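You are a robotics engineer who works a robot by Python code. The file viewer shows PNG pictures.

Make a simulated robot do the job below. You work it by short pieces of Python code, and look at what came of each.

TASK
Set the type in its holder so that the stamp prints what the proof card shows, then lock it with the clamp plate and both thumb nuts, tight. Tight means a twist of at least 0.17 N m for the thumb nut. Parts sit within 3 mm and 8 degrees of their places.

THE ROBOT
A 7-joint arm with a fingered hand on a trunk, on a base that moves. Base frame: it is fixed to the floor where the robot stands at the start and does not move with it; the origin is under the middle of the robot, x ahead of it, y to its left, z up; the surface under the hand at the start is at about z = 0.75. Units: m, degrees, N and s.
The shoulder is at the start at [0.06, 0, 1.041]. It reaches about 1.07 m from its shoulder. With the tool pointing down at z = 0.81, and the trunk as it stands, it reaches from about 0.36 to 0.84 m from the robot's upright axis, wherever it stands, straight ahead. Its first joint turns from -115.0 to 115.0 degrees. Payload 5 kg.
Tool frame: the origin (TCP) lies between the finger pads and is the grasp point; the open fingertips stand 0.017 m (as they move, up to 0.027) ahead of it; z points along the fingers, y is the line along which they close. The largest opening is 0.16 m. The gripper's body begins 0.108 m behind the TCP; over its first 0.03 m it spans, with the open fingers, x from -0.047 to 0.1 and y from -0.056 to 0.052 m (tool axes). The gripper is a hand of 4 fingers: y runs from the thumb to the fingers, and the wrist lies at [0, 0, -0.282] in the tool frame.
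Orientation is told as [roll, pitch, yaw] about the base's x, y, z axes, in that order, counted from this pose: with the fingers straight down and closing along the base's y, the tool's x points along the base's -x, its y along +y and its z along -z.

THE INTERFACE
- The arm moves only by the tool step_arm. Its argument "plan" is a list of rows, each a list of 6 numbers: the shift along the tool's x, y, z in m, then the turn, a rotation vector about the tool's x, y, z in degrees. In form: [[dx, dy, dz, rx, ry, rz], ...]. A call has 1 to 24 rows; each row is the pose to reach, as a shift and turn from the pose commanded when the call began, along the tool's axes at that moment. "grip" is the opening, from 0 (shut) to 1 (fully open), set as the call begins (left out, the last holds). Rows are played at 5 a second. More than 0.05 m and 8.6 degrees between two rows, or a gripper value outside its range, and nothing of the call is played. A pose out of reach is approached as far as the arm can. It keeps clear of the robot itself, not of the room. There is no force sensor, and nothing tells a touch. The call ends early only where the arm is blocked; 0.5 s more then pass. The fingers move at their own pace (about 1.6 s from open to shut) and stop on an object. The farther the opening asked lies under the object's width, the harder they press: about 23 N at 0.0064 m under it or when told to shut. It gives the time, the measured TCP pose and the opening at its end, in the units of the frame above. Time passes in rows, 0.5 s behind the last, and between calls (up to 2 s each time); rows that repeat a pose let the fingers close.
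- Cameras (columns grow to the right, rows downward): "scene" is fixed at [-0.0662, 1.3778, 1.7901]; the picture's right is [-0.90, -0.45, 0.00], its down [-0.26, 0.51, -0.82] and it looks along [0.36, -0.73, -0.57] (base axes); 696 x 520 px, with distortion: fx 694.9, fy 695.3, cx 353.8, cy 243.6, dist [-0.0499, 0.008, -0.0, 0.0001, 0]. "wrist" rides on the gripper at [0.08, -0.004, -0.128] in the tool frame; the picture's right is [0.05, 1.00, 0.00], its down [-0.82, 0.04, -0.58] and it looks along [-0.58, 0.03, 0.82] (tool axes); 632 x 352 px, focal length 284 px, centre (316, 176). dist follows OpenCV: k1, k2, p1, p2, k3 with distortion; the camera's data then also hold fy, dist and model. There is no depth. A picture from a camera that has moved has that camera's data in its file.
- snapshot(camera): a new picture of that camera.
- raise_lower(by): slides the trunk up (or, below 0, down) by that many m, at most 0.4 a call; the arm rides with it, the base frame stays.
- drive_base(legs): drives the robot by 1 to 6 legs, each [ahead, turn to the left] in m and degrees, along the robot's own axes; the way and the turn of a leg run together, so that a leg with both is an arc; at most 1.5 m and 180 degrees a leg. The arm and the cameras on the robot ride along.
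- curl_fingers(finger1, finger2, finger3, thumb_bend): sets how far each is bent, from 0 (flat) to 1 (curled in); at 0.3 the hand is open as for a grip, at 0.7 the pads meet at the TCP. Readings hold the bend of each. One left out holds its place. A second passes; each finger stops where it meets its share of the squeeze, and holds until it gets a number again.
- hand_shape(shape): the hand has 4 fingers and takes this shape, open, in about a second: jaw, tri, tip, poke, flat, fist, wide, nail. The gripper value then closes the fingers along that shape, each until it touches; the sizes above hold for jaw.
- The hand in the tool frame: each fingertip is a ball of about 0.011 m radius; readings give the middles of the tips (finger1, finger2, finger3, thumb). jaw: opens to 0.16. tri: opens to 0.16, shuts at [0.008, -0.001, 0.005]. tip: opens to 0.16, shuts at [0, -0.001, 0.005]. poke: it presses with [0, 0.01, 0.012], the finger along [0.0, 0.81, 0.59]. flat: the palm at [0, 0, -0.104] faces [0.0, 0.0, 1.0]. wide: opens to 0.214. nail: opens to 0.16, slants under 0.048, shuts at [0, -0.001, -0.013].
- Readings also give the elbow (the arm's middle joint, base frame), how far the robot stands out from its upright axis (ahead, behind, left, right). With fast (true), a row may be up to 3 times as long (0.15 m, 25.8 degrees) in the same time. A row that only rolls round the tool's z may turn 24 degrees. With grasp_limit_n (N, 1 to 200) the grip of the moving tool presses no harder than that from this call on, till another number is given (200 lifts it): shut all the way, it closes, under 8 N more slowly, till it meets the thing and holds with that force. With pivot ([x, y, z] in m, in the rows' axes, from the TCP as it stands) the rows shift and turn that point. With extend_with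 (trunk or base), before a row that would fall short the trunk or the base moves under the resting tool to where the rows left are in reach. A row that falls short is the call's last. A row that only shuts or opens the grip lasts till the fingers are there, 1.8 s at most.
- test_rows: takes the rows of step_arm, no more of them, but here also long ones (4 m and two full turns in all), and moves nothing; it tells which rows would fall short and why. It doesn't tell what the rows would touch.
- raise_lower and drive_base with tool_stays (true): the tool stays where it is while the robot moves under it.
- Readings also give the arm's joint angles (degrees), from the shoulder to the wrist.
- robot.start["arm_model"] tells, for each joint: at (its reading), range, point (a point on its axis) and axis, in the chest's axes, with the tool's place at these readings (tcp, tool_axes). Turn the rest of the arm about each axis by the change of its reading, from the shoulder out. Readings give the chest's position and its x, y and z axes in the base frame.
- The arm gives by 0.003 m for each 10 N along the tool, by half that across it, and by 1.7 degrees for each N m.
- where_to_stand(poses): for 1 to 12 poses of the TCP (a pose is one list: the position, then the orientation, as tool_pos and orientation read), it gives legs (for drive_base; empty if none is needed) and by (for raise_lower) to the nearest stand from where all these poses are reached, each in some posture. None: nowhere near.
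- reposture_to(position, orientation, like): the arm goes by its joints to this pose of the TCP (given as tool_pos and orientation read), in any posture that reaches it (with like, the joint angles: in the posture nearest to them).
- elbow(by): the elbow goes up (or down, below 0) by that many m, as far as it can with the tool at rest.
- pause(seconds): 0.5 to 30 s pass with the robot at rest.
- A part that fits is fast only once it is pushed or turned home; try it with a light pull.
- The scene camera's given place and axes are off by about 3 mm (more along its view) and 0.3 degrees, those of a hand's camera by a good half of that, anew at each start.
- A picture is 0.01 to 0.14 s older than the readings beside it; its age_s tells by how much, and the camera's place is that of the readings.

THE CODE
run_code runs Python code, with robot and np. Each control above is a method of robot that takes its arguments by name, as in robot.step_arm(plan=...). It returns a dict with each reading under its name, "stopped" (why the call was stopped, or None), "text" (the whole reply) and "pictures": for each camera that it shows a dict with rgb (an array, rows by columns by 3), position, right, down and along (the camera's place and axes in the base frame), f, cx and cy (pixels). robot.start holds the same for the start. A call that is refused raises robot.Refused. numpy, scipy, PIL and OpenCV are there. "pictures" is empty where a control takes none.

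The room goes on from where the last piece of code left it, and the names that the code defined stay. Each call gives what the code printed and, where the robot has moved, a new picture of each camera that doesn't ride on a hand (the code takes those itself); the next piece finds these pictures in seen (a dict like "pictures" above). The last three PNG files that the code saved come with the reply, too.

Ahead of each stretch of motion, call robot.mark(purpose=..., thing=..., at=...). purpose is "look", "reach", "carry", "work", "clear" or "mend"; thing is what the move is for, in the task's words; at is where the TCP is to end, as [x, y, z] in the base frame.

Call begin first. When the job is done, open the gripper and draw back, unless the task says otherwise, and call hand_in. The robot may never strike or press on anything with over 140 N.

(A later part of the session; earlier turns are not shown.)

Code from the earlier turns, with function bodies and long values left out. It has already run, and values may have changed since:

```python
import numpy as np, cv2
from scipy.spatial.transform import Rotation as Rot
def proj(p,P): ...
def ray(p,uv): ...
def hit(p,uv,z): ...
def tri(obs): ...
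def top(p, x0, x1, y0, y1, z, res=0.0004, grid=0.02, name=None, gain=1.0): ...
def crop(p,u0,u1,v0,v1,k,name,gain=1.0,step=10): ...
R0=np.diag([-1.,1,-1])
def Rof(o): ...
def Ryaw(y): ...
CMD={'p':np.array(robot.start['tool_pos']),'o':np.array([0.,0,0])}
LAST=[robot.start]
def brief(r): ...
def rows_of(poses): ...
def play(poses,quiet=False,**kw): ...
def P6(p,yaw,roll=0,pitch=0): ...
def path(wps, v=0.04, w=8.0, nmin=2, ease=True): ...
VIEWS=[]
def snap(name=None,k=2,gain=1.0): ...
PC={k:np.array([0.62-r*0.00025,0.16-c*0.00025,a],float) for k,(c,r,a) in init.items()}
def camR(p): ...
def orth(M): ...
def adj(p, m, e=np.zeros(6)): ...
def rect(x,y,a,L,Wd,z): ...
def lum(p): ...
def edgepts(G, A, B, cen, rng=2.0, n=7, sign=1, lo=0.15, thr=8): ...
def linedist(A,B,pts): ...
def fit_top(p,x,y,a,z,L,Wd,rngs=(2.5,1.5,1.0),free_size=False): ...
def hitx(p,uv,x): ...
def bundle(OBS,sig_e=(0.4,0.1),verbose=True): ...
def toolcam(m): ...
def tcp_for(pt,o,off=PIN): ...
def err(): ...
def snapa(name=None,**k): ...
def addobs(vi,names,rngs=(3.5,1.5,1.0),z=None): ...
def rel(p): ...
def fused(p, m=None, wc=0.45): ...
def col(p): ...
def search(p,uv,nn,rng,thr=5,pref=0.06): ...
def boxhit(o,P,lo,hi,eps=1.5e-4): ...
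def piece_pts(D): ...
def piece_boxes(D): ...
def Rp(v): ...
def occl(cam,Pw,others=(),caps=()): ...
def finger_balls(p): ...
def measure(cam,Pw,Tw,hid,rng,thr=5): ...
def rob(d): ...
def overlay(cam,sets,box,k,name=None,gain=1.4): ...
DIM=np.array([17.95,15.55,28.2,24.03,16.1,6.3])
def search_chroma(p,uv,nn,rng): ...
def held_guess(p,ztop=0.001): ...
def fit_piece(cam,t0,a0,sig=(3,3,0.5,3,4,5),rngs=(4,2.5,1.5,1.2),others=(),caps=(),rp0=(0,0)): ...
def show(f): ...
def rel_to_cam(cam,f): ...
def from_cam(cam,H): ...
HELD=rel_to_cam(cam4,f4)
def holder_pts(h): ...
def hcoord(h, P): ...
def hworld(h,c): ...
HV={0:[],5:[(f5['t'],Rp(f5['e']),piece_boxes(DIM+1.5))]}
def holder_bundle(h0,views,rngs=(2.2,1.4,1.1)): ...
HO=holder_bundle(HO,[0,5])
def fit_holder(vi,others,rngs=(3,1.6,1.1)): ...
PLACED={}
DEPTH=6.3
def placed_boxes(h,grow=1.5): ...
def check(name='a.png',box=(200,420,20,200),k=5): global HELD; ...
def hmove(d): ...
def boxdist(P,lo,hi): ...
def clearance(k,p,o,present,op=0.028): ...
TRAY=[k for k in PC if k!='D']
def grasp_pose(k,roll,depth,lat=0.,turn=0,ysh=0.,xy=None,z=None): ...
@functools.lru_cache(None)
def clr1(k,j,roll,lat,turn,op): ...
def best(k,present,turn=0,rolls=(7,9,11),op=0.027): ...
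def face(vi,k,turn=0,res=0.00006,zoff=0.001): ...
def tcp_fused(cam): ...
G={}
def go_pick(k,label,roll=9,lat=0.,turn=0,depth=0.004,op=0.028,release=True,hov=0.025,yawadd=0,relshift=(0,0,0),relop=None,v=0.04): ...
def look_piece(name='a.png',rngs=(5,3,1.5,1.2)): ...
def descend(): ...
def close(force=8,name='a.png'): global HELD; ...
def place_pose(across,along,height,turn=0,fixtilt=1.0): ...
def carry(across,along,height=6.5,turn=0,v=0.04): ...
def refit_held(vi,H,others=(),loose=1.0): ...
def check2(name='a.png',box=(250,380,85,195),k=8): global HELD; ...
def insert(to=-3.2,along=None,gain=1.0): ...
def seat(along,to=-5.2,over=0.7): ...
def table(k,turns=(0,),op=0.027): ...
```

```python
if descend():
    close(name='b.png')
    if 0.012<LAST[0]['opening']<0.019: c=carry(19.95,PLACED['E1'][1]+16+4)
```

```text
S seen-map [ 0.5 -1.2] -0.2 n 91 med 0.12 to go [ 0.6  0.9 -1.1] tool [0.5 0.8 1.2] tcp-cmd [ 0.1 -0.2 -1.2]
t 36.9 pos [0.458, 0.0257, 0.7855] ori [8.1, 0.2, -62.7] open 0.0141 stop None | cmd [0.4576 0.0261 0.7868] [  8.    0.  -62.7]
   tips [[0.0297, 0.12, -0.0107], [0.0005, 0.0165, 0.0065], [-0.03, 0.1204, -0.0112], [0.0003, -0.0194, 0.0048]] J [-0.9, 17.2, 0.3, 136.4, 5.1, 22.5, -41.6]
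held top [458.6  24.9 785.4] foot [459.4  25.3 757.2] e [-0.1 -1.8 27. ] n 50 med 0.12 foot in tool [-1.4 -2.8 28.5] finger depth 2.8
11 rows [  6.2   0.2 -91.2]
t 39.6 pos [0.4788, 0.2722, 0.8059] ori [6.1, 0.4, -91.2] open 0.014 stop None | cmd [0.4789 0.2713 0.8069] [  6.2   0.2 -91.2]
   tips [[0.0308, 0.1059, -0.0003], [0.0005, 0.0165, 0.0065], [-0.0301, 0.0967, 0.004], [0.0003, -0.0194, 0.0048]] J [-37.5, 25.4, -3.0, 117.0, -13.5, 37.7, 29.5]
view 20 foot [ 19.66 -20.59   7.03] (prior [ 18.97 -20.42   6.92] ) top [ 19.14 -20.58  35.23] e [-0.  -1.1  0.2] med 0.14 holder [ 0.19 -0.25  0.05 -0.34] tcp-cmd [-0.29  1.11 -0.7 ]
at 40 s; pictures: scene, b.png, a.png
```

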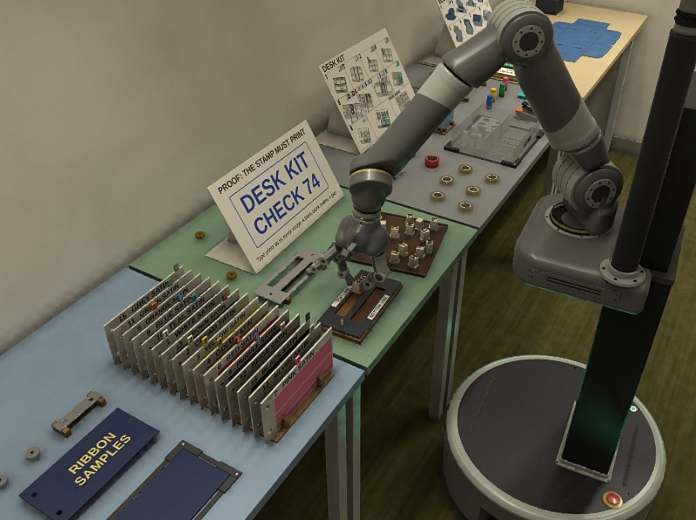

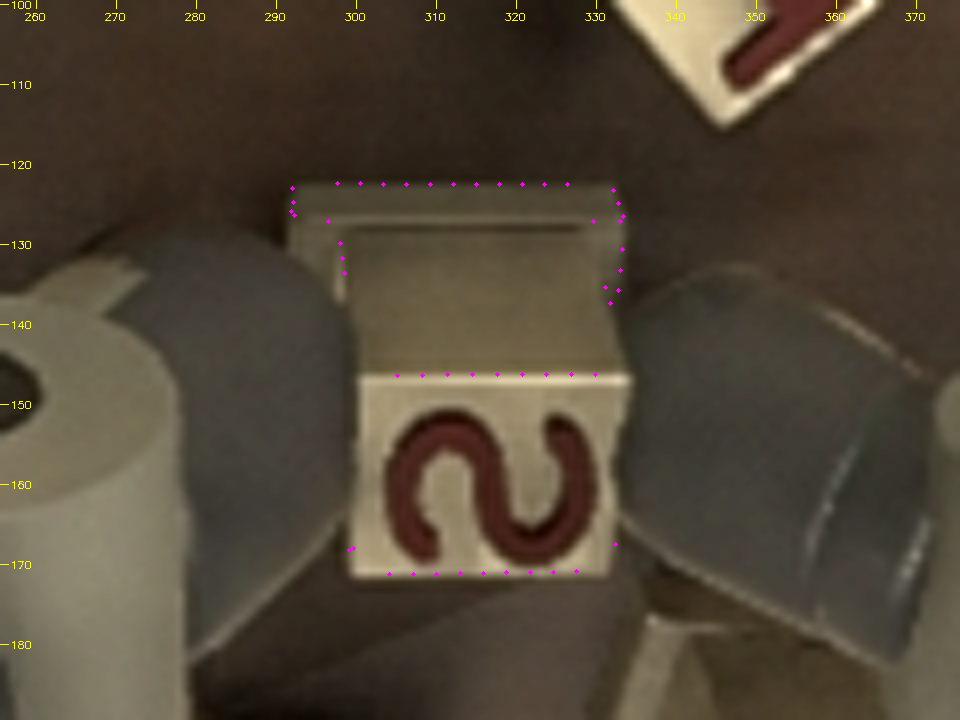

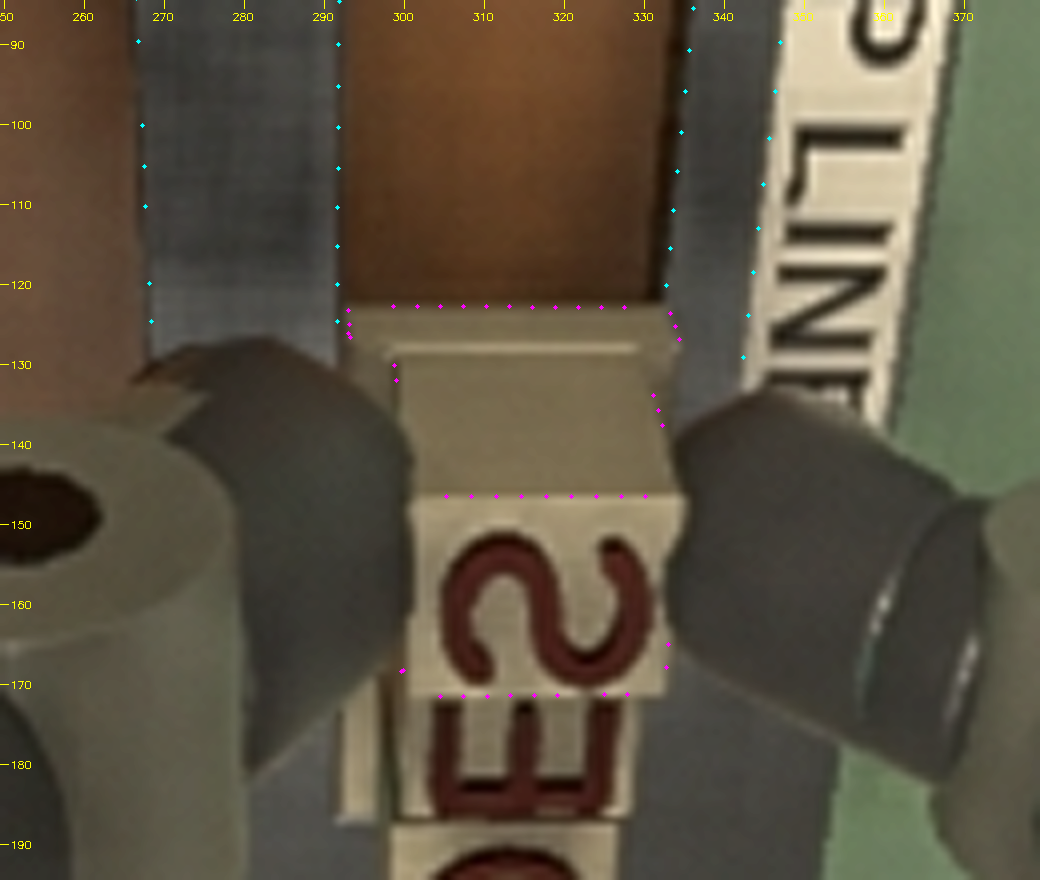

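```python
if insert(): seat(PLACED['E1'][1]+16)
table('K1');table('K2');table('K3')
```

```text
view 21 foot [ 20.13 -20.51  -3.76] (prior [ 20.28 -20.19  -3.87] ) top [ 19.86 -20.13  24.44] e [-0.8 -0.5  0.5] med 0.13 holder [-0.33 -0.96  0.02  0.28] tcp-cmd [ 0.45  1.35 -0.7 ]
inside
view 22 foot [ 19.89 -25.18  -5.28] (prior [ 19.71 -25.52  -5.22] ) top [ 19.53 -25.17  22.91] e [-0.  -0.7  0.6] med 0.11 holder [ 0.52 -0.25  0.08  0.39] tcp-cmd [-0.39  1.94 -0.26]
K1 0 5 ['-4.9 T', '-4.9 T', '-4.9 T', '-4.9 T', '-4.8 T']
K1 0 7 ['-1.9 T', '-1.9 T', '-1.9 T', '-1.9 T', '-1.9 T']
K1 0 9 ['1.0 T', '1.0 T', '1.0 T', '1.1 T', '1.1 T']
K1 0 11 ['2.0 4', '2.9 4', '3.8 4', '4.0 T', '4.1 T']
K2 0 5 ['5.2 F', '4.2 F', '3.3 F', '2.3 F', '1.4 F']
K2 0 7 ['6.6 F', '5.7 F', '4.9 F', '4.1 F', '3.3 F']
K2 0 9 ['8.4 F', '7.5 F', '6.7 F', '5.8 F', '5.1 F']
K2 0 11 ['9.8 T', '9.3 F', '8.5 F', '7.8 F', '7.1 F']
K3 0 5 ['0.3 C1', '0.5 C1', '0.7 C1', '-0.0 B2', '-1.0 B2']
K3 0 7 ['2.3 C1', '2.0 B2', '0.9 B2', '-0.1 B2', '-1.1 B2']
K3 0 9 ['3.0 B2', '1.9 B2', '0.9 B2', '-0.1 B2', '-1.1 B2']
K3 0 11 ['3.0 B2', '1.9 B2', '0.8 B2', '-0.2 B2', '-1.2 B2']
at 41 s; pictures: scene, a.png
```

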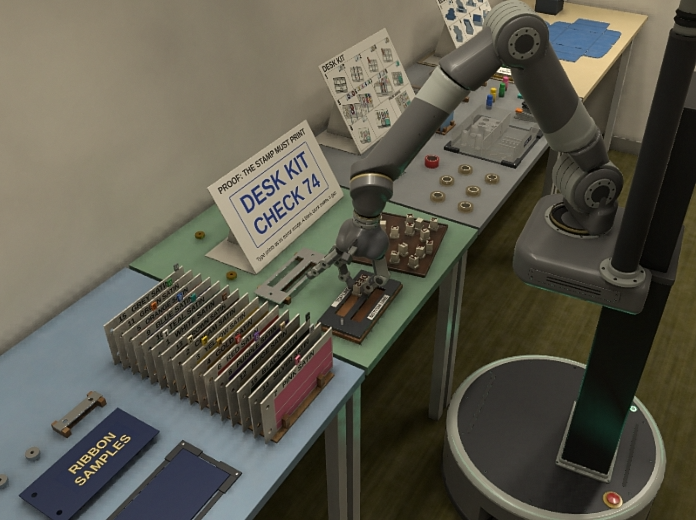

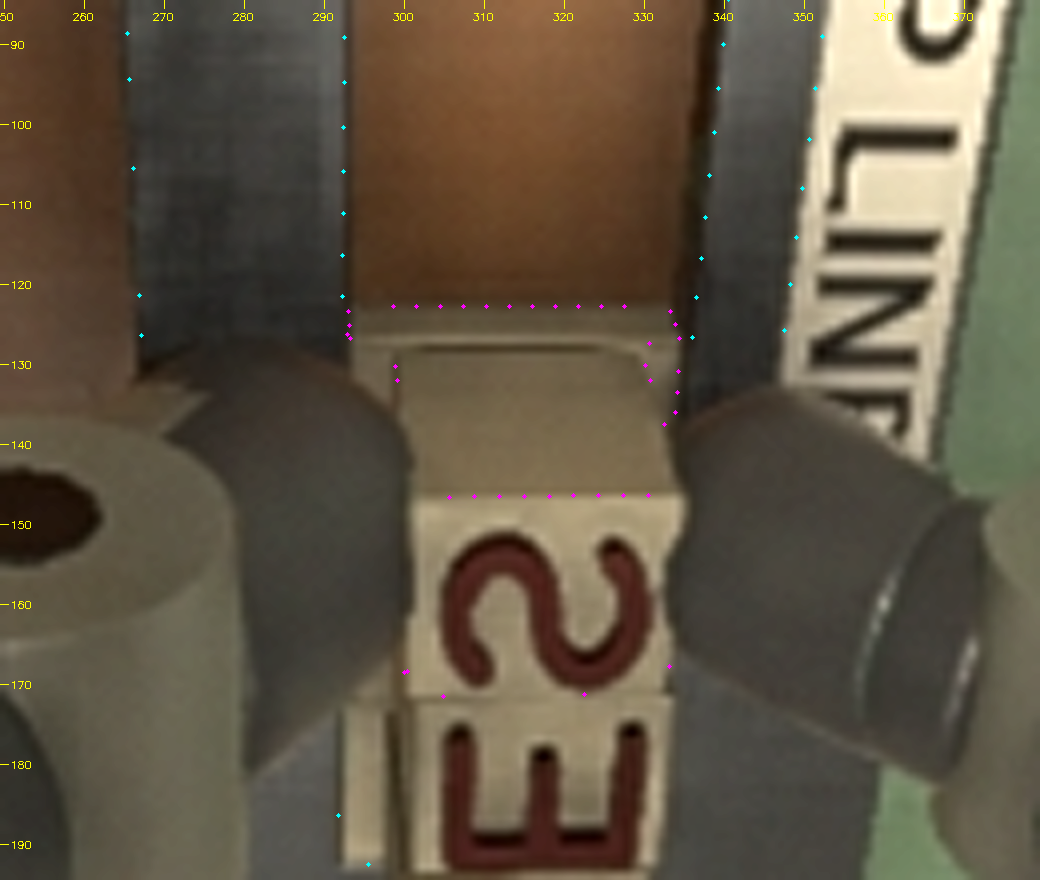

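```python
def release(op=0.027,shift=(0,0,0),up=0.016,name='b.png'):
    p0=CMD['p']+hmove(shift);o0=CMD['o'].copy()
    robot.mark(purpose='clear',thing=G.get('held','type'),at=[float(x) for x in p0+[0,0,up]])
    play([np.r_[p0+[0,0,z],o0] for z in (0,0,0.004,0.011,up)],grip=op/0.16,quiet=True)
    return look_row(name)
def look_row(name='b.png',names=None):
    snap();vi=len(VIEWS)-1;col(VIEWS[vi]);cam=fused(VIEWS[vi])
    HV[vi]=placed_boxes(HO);h,uv=fit_holder(vi,HV[vi]);k=G['k'];a,b=PLACED[k]
    oth=[(hworld(h,[x,y,DIM[2]-DEPTH]),Rp([0,0,h[2]]),piece_boxes(DIM)) for j,(x,y) in PLACED.items() if j!=k]
    f=fit_piece(cam,hworld(h,[a,b,DIM[2]-DEPTH]),h[2],sig=(1,1,0.2,0.3,0.3,1.5),rngs=(2.2,1.4,1.1),others=oth,caps=finger_balls(VIEWS[vi]))
    c=hcoord(h,f['foot']);print('placed',k,np.round(c,2),np.round(f['e']-[0,0,h[2]],1),'n',f['n'],'med %.2f'%f['med'])
    if f['med']<0.35 and f['n']>30: PLACED[k]=(c[0],c[1])
    if name: overlay(cam,[(uv,(0,255,255)),(f['uv'],(255,0,255))],(216,416,80,260),5,name)
def go_pick(k,label,roll=9,lat=0.,turn=0,depth=0.004,op=0.027,hov=0.027,yawadd=0,v=0.04):
    p,o=grasp_pose(k,roll,depth,lat,turn);o[2]+=yawadd;G.update(k=k,roll=roll,lat=lat,turn=turn,depth=depth,o=o,label=label,op=op)
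    p0=CMD['p'].copy();o0=CMD['o'].copy();top_=0.842
    d=p-p0;d[2]=0;u=d/np.linalg.norm(d)
    w=[np.r_[p0[:2]+u[:2]*0.012,top_-0.008,o0+(o-o0)*0.06],np.r_[p[:2]-u[:2]*0.02,top_-0.002,o0+(o-o0)*0.94],np.r_[p+[0,0,hov],o]]
    pl=path(w,v=v,w=8.5)
    tr=robot.test_rows(plan=rows_of(pl[:24]))['text'].split('\n')[0]
    if 'every row is in reach' not in tr: print(tr);return
    robot.mark(purpose='reach',thing=label,at=[float(x) for x in p]);print(len(pl),'rows')
    play(pl) if abs(LAST[0]['opening']-op)<0.0025 else play(pl,grip=op/0.16)
    return look_piece()
release()
go_pick('K2','type K',roll=9)
```

```text
placed S [ 19.69 -25.05  -6.36] [-0.  -0.1  1. ] n 91 med 0.27
21 rows
t 48.2 pos [0.5121, 0.0611, 0.8112] ori [9.1, -0.1, 66.5] open 0.0257 stop None | cmd [0.5142 0.0609 0.8112] [ 9.   0.  66.6]
   tips [[0.0299, 0.1243, -0.0157], [0.0002, 0.0242, 0.0072], [-0.0299, 0.1252, -0.0152], [-0.0004, -0.0263, 0.0036]] J [20.7, 30.9, 30.9, 112.9, -29.2, 56.8, -154.0]
K2 seen-map [ 0.  -0.8] -0.6 n 88 med 0.23 to go [  1.4  -1.4 -27.2] tool [ 0.8 -6.2 26.5] tcp-cmd [-1.4  0.6  0.2]
at 48 s; pictures: scene, b.png, a.png
```

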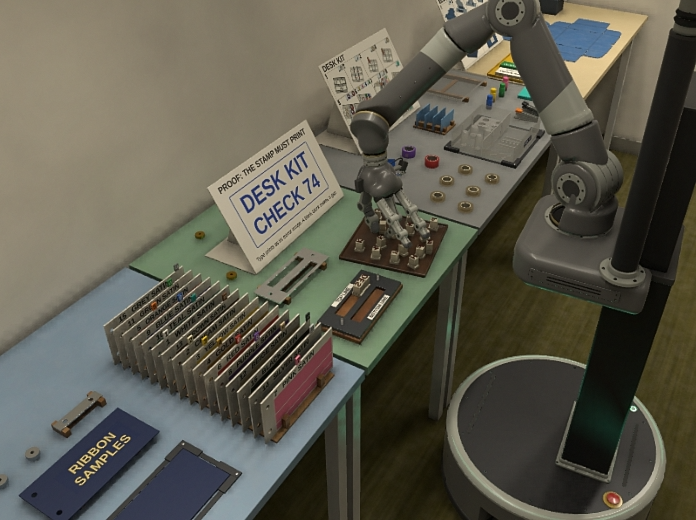

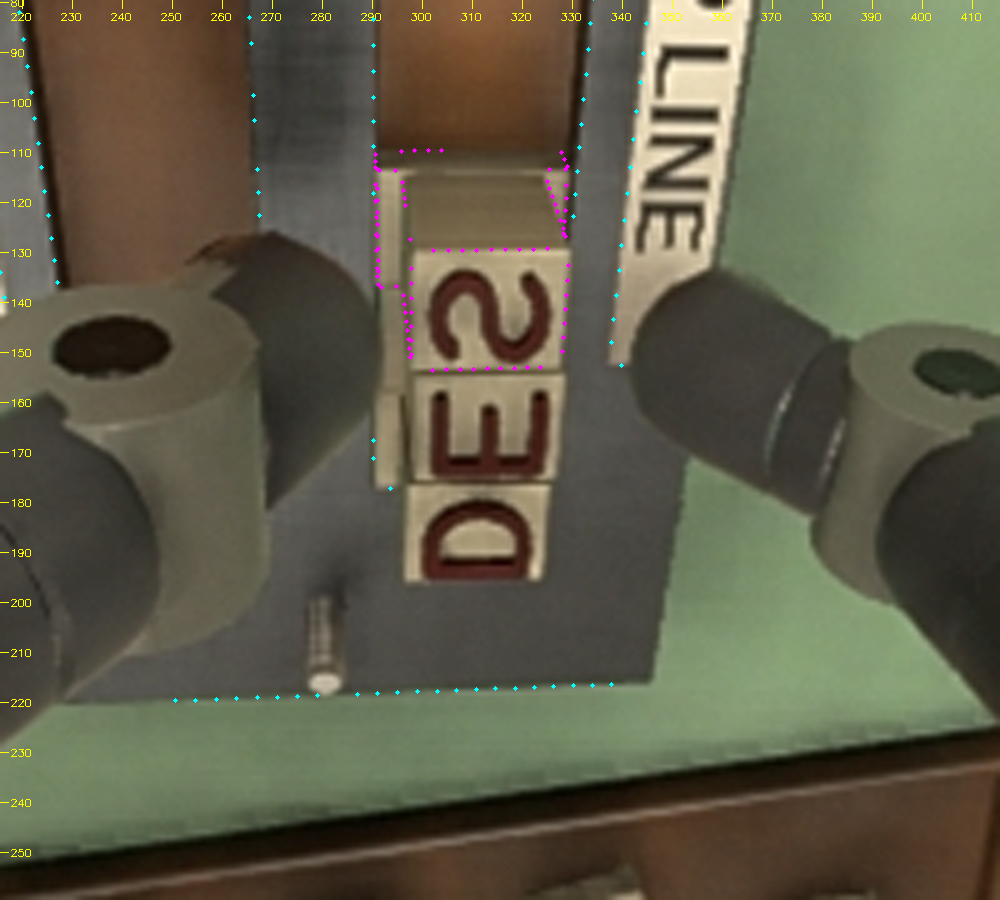

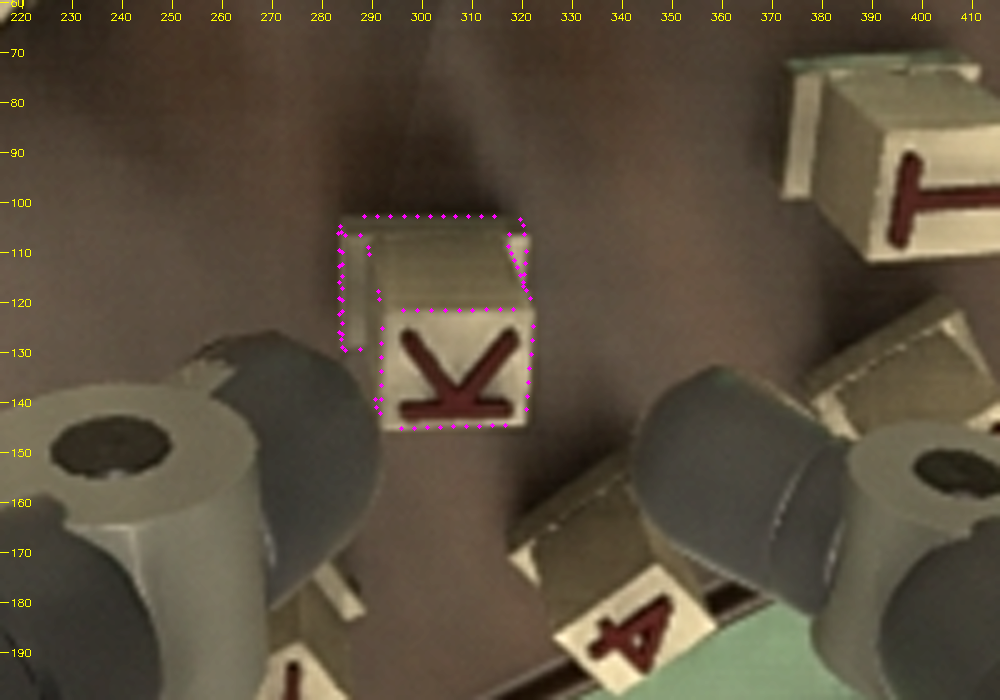

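```python
def pick_and_carry(across,along,**kw):
    if descend():
        close(name='b.png')
        if 0.010<LAST[0]['opening']<0.019: return carry(across,along,**kw)
    else: look_piece('a.png');print('off target')
c=pick_and_carry(19.95,PLACED['S'][1]+16+4)
```

```text
K2 seen-map [ 0.1 -1.2] -0.2 n 94 med 0.31 to go [-1.9 -1.2  1.3] tool [ 1.9  1.4 -1.1] tcp-cmd [ 0.6  1.4 -1.1]
t 50.8 pos [0.5163, 0.0596, 0.7831] ori [9.0, -0.1, 66.4] open 0.0157 stop None | cmd [0.5157 0.0595 0.7841] [ 9.   0.  66.2]
   tips [[0.0301, 0.1109, -0.0042], [0.0004, 0.017, 0.0054], [-0.0304, 0.1115, -0.0045], [0.0005, -0.0197, 0.0041]] J [19.6, 34.1, 29.5, 112.7, -30.2, 53.4, -151.7]
held top [515.3  59.9 785.3] foot [514.3  60.5 757.1] e [ -0.4  -2.3 155.9] n 63 med 0.18 foot in tool [ 1.2 -2.6 26. ] finger depth 5.0
23 rows [  6.6   0.3 -91. ]
t 55.7 pos [0.4784, 0.2841, 0.8023] ori [6.8, 0.0, -90.7] open 0.015 stop None | cmd [0.4791 0.2845 0.8044] [  6.6   0.3 -91. ]
   tips [[0.0303, 0.0974, 0.0039], [0.0004, 0.017, 0.0054], [-0.0303, 0.0941, 0.0043], [0.0005, -0.0197, 0.0041]] J [-37.9, 26.4, -1.8, 115.9, -15.7, 37.5, 32.4]
view 27 foot [19.29 -5.34  5.77] (prior [19.31 -5.3   5.79] ) top [19.25 -5.31 33.97] e [-0.1 -0.1  0.4] med 0.12 holder [-0.1  -0.64  0.02 -0.02] tcp-cmd [-0.61  0.25 -2.06]
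at 56 s; pictures: scene, b.png, a.png
```

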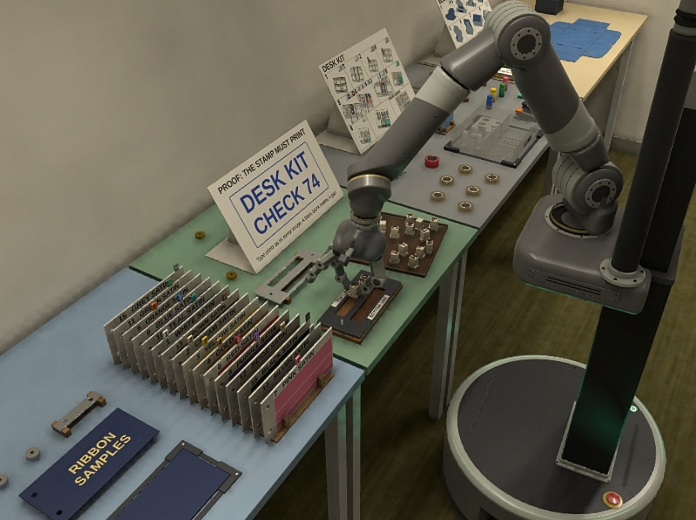

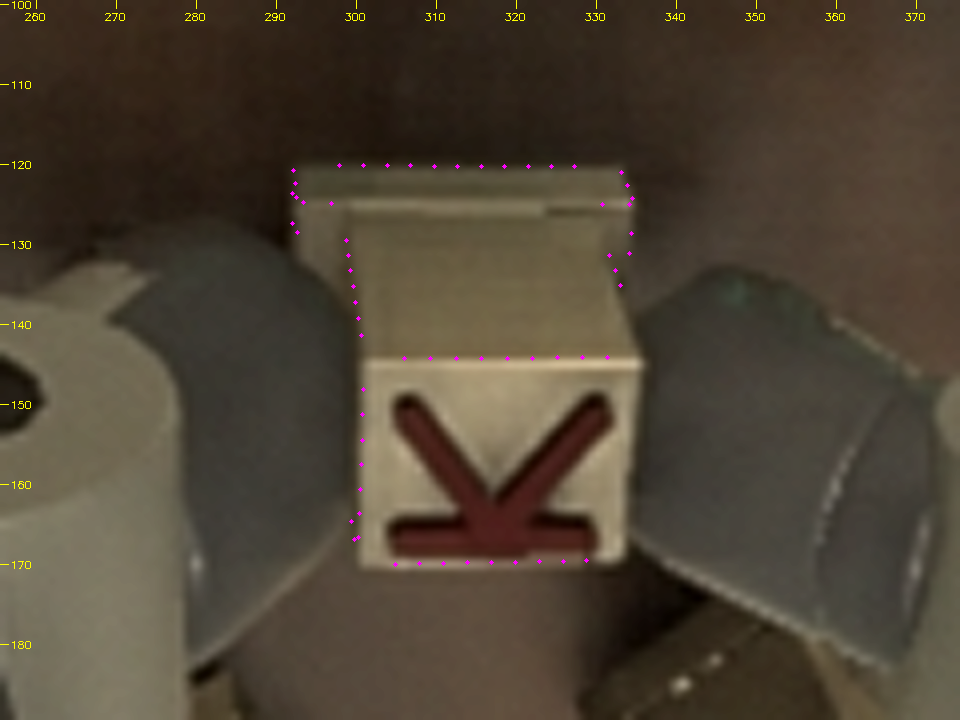

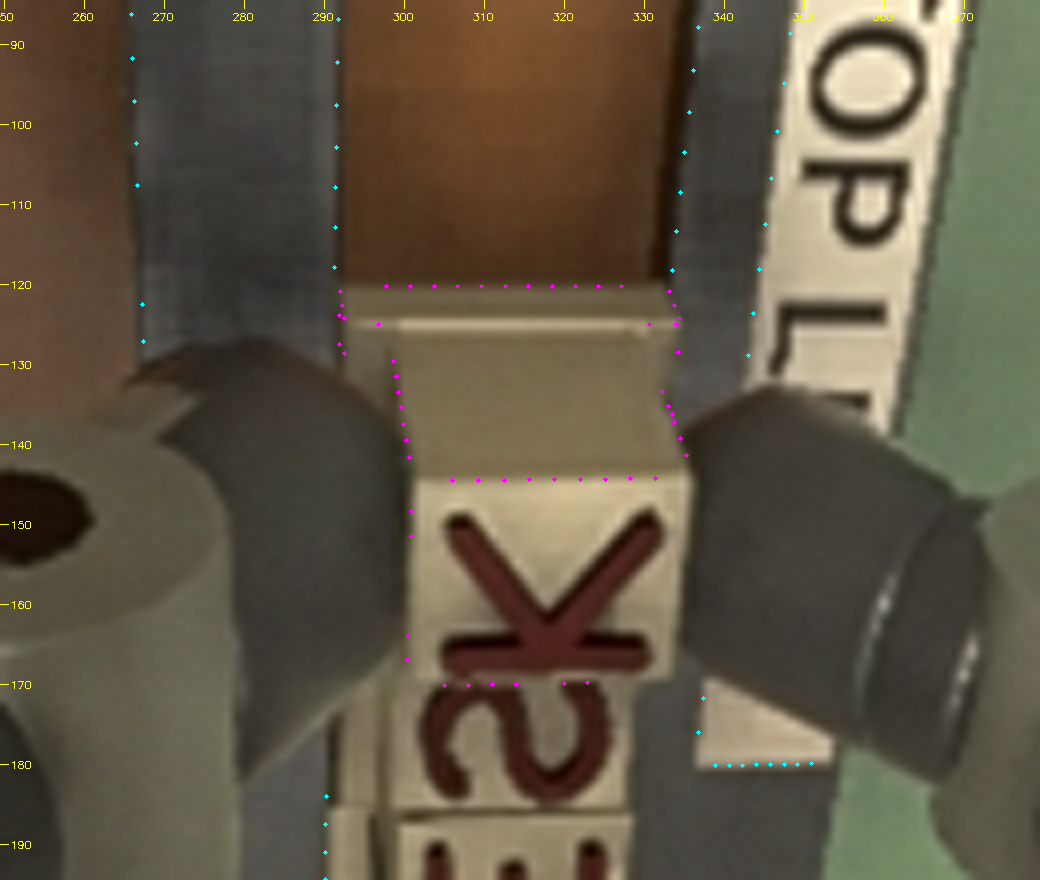

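```python
table('B1',(0,180))
if insert():
    c=seat(PLACED['S'][1]+16)
    if abs(c[1]-(PLACED['S'][1]+16))<1.0 and c[2]<-3.5:
        release()
```

```text
B1 0 5 ['0.9 I', '2.1 I', '3.4 I', '4.1 C1', '4.3 C1']
B1 0 7 ['0.9 I', '2.1 I', '2.3 C1', '2.2 C1', '2.7 C1']
B1 0 9 ['0.9 C1', '0.8 C1', '0.8 C1', '0.8 C1', '0.8 C1']
B1 0 11 ['-0.1 C1', '-0.1 C1', '-0.2 C1', '-0.4 C1', '-0.2 C1']
B1 180 5 ['6.0 C1', '5.2 C1', '4.7 C1', '4.4 C1', '3.4 I']
B1 180 7 ['6.4 C2', '6.1 C1', '5.7 C1', '4.7 I', '3.4 I']
B1 180 9 ['6.0 C2', '7.1 I', '5.9 I', '4.7 I', '3.4 I']
B1 180 11 ['5.9 C2', '7.1 I', '5.9 I', '4.7 I', '3.4 I']
view 28 foot [20.09 -4.82 -3.25] (prior [20.18 -4.65 -3.27] ) top [20.14 -4.6  24.95] e [-0.4  0.1  0.5] med 0.09 holder [ 0.19 -1.36  0.04  0.19] tcp-cmd [-0.96  0.98 -1.7 ]
inside
view 29 foot [19.8  -8.63 -4.15] (prior [19.68 -8.57 -4.05] ) top [19.94 -8.39 24.05] e [-0.5  0.3  0.4] med 0.15 holder [ 0.23 -0.36  0.05  0.8 ] tcp-cmd [-0.29  2.21 -0.17]
placed K2 [20.31 -9.1  -6.32] [-0.2  0.1  0.7] n 69 med 0.20
at 60 s; pictures: scene, a.png, b.png
```

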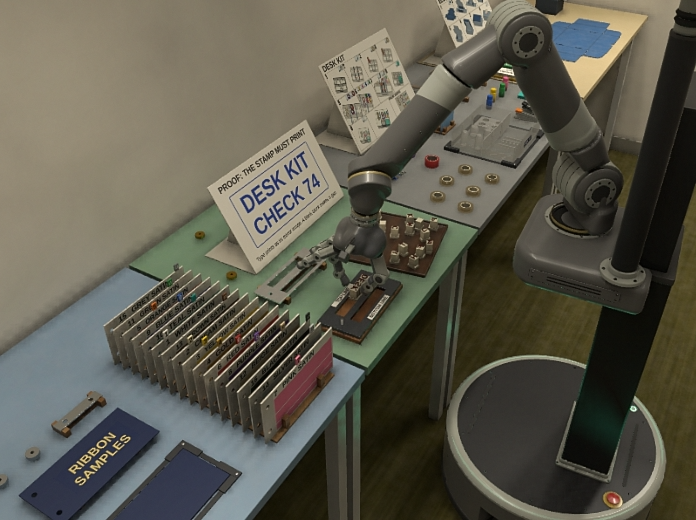

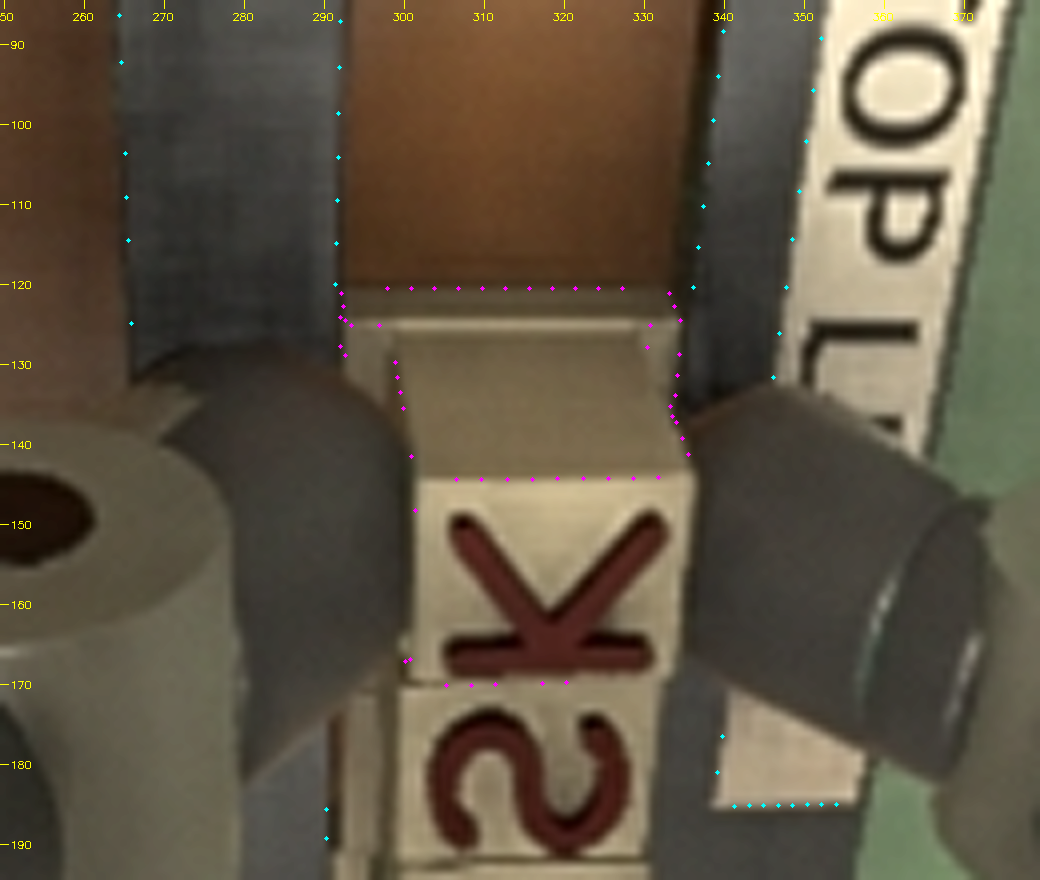

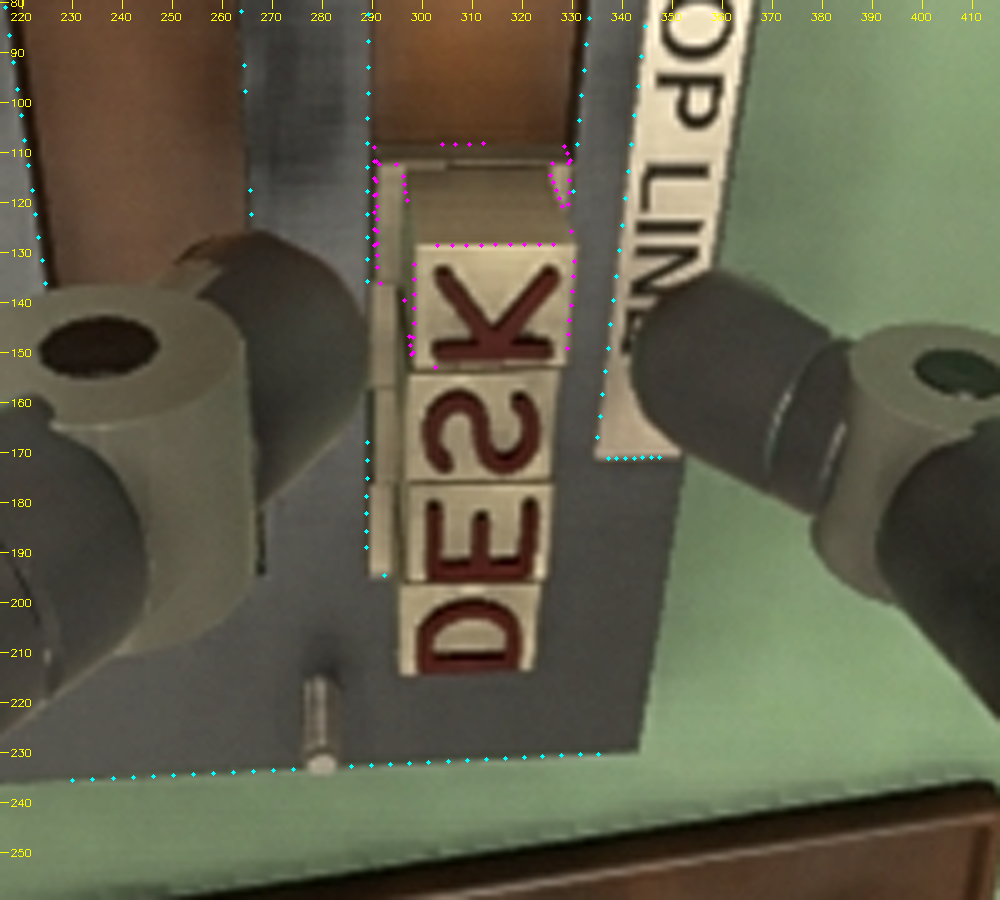

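```python
PC['B1'][2]-=180
print(clearance('B1',*grasp_pose('B1',13,0.004,-0.0005),TRAY,0.027))
go_pick('B1','blank type',roll=13,lat=-0.0005,hov=0.029)
```

```text
(np.float64(0.0064), 'I')
11 rows
t 62.3 pos [0.54, -0.0036, 0.8127] ori [13.1, 0.0, -159.7] open 0.0263 stop None | cmd [ 0.5384 -0.0044  0.812 ] [  13.     0.  -159.7]
   tips [[0.0293, 0.1255, -0.0152], [-0.0001, 0.0245, 0.006], [-0.0295, 0.1235, -0.0141], [0.0, -0.0269, 0.0043]] J [-30.7, 26.6, -27.5, 119.2, -11.4, 39.0, 66.9]
B1 seen-map [ 0.6 -0.3] 0.9 n 87 med 0.19 to go [  0.   -1.4 -30. ] tool [-0.5 -5.5 29.5] tcp-cmd [0.6 1.1 1. ]
at 62 s; pictures: scene, a.png
```

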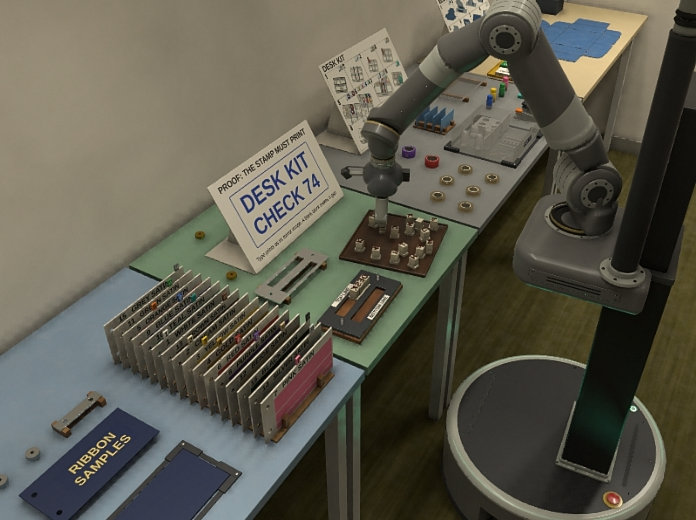

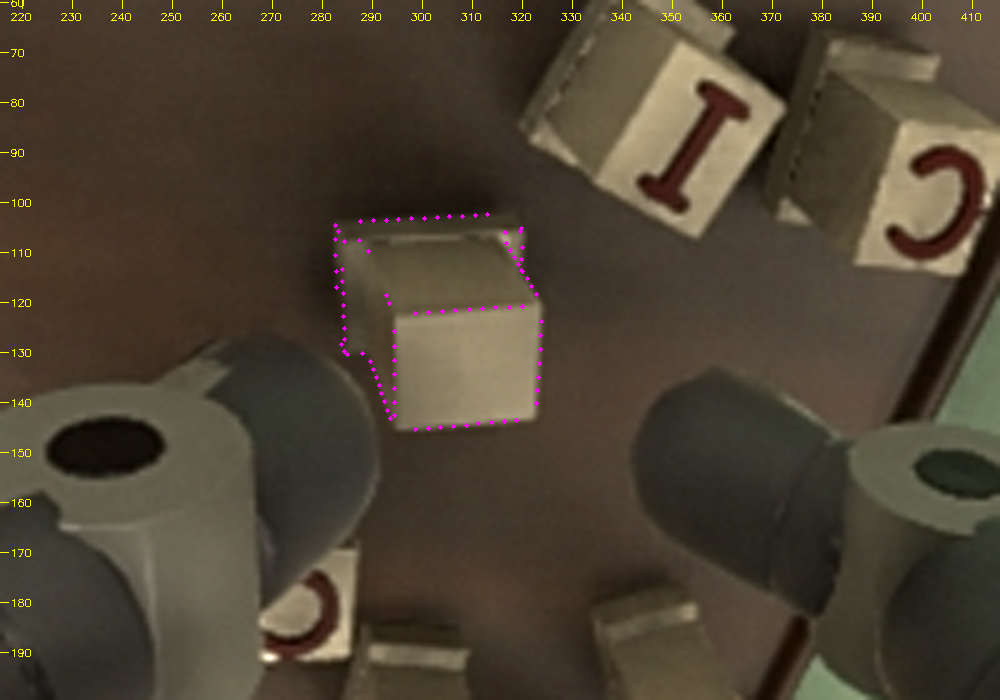

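```python
G['d'][2]+=0.0008
c=pick_and_carry(19.95,PLACED['K2'][1]+16+4)
```

```text
B1 seen-map [0.5 0.1] 0.6 n 76 med 0.17 to go [-0.3 -0.1  1.4] tool [-0.3  0.3 -1.4] tcp-cmd [ 0.7  1.6 -1.2]
t 64.8 pos [0.5392, -0.0051, 0.7819] ori [12.9, 0.0, -159.2] open 0.0134 stop None | cmd [ 0.5384 -0.0058  0.7828] [  13.     0.  -159.1]
   tips [[0.0294, 0.1133, -0.0055], [0.0006, 0.0159, 0.0069], [-0.0302, 0.1147, -0.0057], [0.0007, -0.0204, 0.0042]] J [-29.0, 30.1, -25.8, 119.5, -8.7, 34.4, 66.9]
held top [538.6  -4.8 785.5] foot [539.   -6.  757.3] e [ -0.1  -2.6 -69.4] n 55 med 0.23 foot in tool [-0.1 -4.1 24.4] finger depth 5.2
13 rows [ 10.3   0.1 -91.2]
t 67.8 pos [0.4796, 0.3037, 0.8031] ori [10.3, 0.1, -91.2] open 0.0127 stop None | cmd [0.4796 0.3018 0.803 ] [ 10.3   0.1 -91.2]
   tips [[0.0301, 0.0946, 0.005], [0.0006, 0.0159, 0.0069], [-0.03, 0.0964, 0.0038], [0.0007, -0.0204, 0.0042]] J [-43.9, 26.8, -5.3, 116.1, -17.4, 34.1, 39.2]
view 34 foot [19.48 12.43  6.08] (prior [19.54 12.24  6.01] ) top [19.81 12.36 34.28] e [ 0.1  0.7 -0. ] med 0.12 holder [-0.05 -0.37  0.06  1.2 ] tcp-cmd [ 0.02  2.23 -1.13]
at 68 s; pictures: scene, b.png, a.png
```

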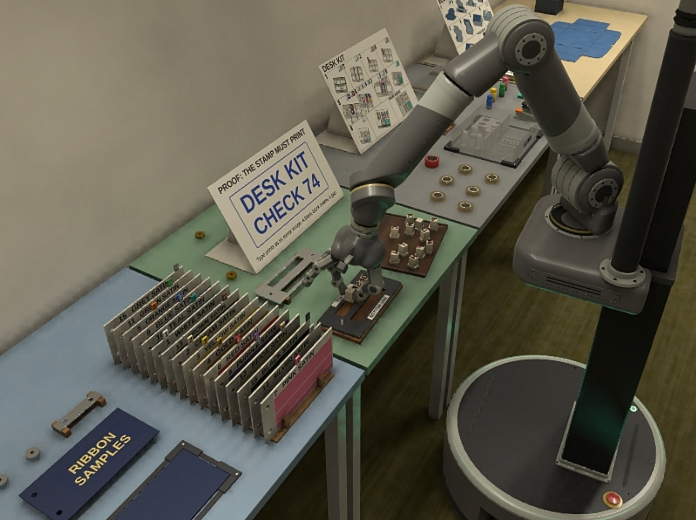

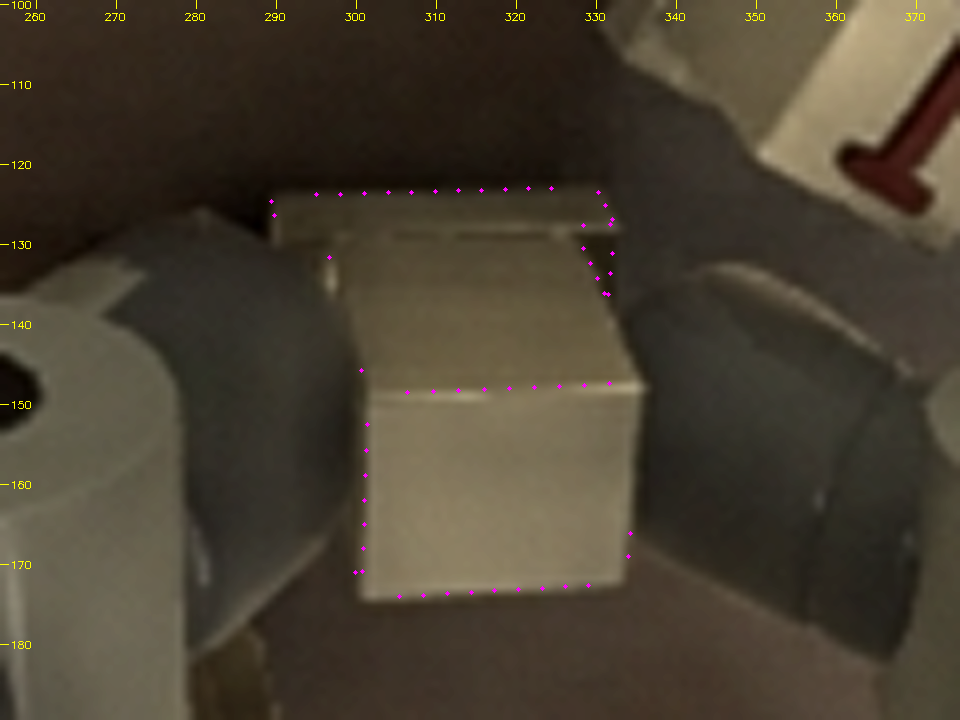

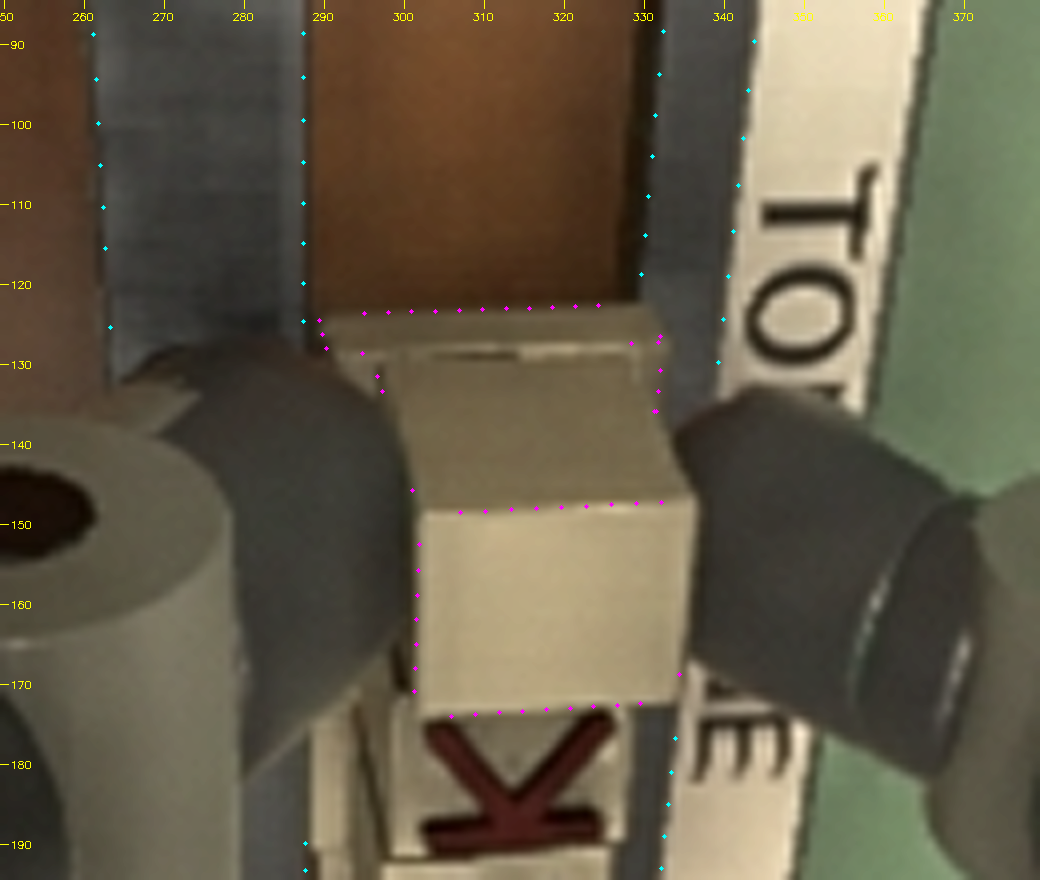

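```python
def finish(prev,**kw):
    tgt=(PLACED[prev][1]+16) if isinstance(prev,str) else prev
    if insert():
        c=seat(tgt)
        if abs(c[1]-tgt)<1.0 and c[2]<-3.3:
            release(**kw);return True
    print('CHECK');return False
if finish('K2'):
    go_pick('K3','type K',roll=9,lat=-0.002)
```

```text
view 35 foot [20.   12.32 -0.91] (prior [19.73 12.5  -1.  ] ) top [20.29 12.37 27.29] e [-0.1  0.6  0.2] med 0.12 holder [ 0.23 -0.33  0.01 -0.22] tcp-cmd [0.06 2.12 0.97]
NOT SURE
CHECK
at 69 s; pictures: scene, a.png
```

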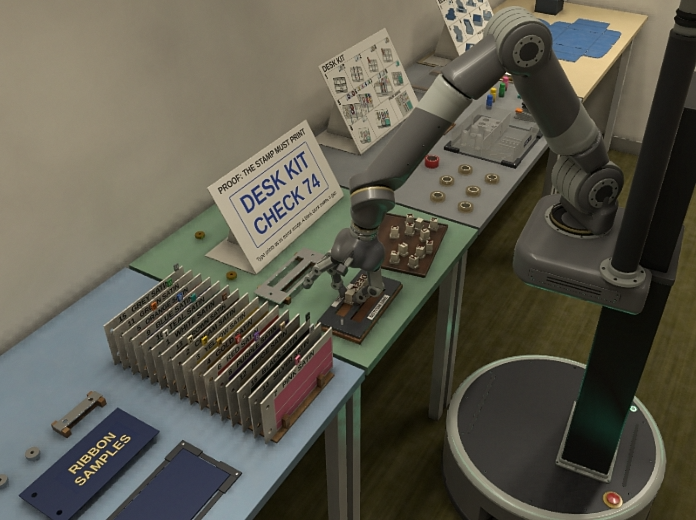

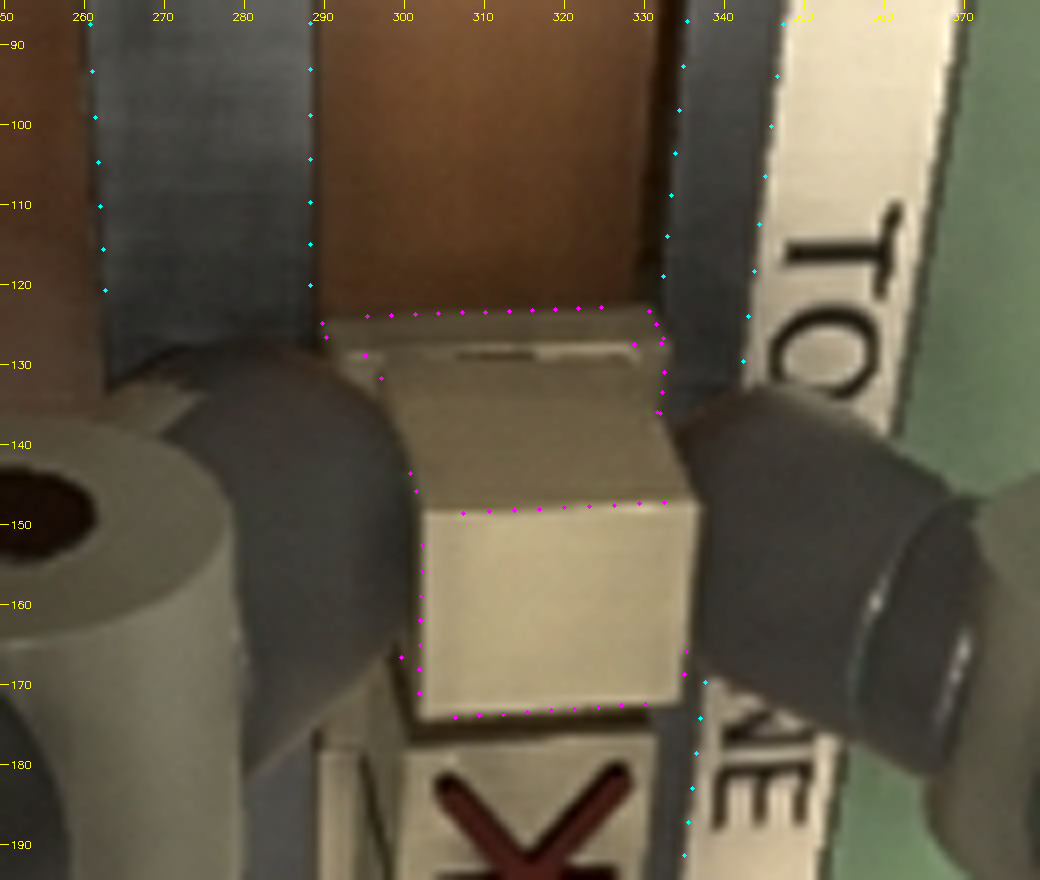

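```python
print(LAST[0]['tool_pos'],CMD['p'])
p0=CMD['p'].copy();o=CMD['o'];tgt=PLACED['K2'][1]+16;dy=tgt-G['c'][1]-0.7
play([np.r_[p0+hmove(d),o] for d in ([-0.1,dy*0.3,-1.8],[-0.1,dy*0.75,-2.8],[-0.1,dy,-3.4])]);c=check2();PLACED[G['k']]=(c[0],c[1])
```

```text
[0.4804, 0.3036, 0.7941] [0.48011194 0.30181333 0.79334492]
t 69.4 pos [0.4812, 0.2976, 0.7937] ori [10.3, 0.3, -91.3] open 0.0128 stop None | cmd [0.4799 0.2957 0.7899] [ 10.3   0.1 -91.2]
   tips [[0.0301, 0.0946, 0.005], [0.0004, 0.0173, 0.0073], [-0.03, 0.0964, 0.0038], [0.0007, -0.0204, 0.004]] J [-43.1, 27.5, -5.0, 116.7, -16.7, 32.6, 39.0]
view 36 foot [20.38  8.28 -2.  ] (prior [20.07  8.28 -2.04] ) top [20.63  8.   26.2 ] e [0.6 0.5 1. ] med 0.19 holder [ 0.54 -1.51 -0.04  0.32] tcp-cmd [0.79 3.43 3.44]
at 69 s; pictures: scene, a.png
```

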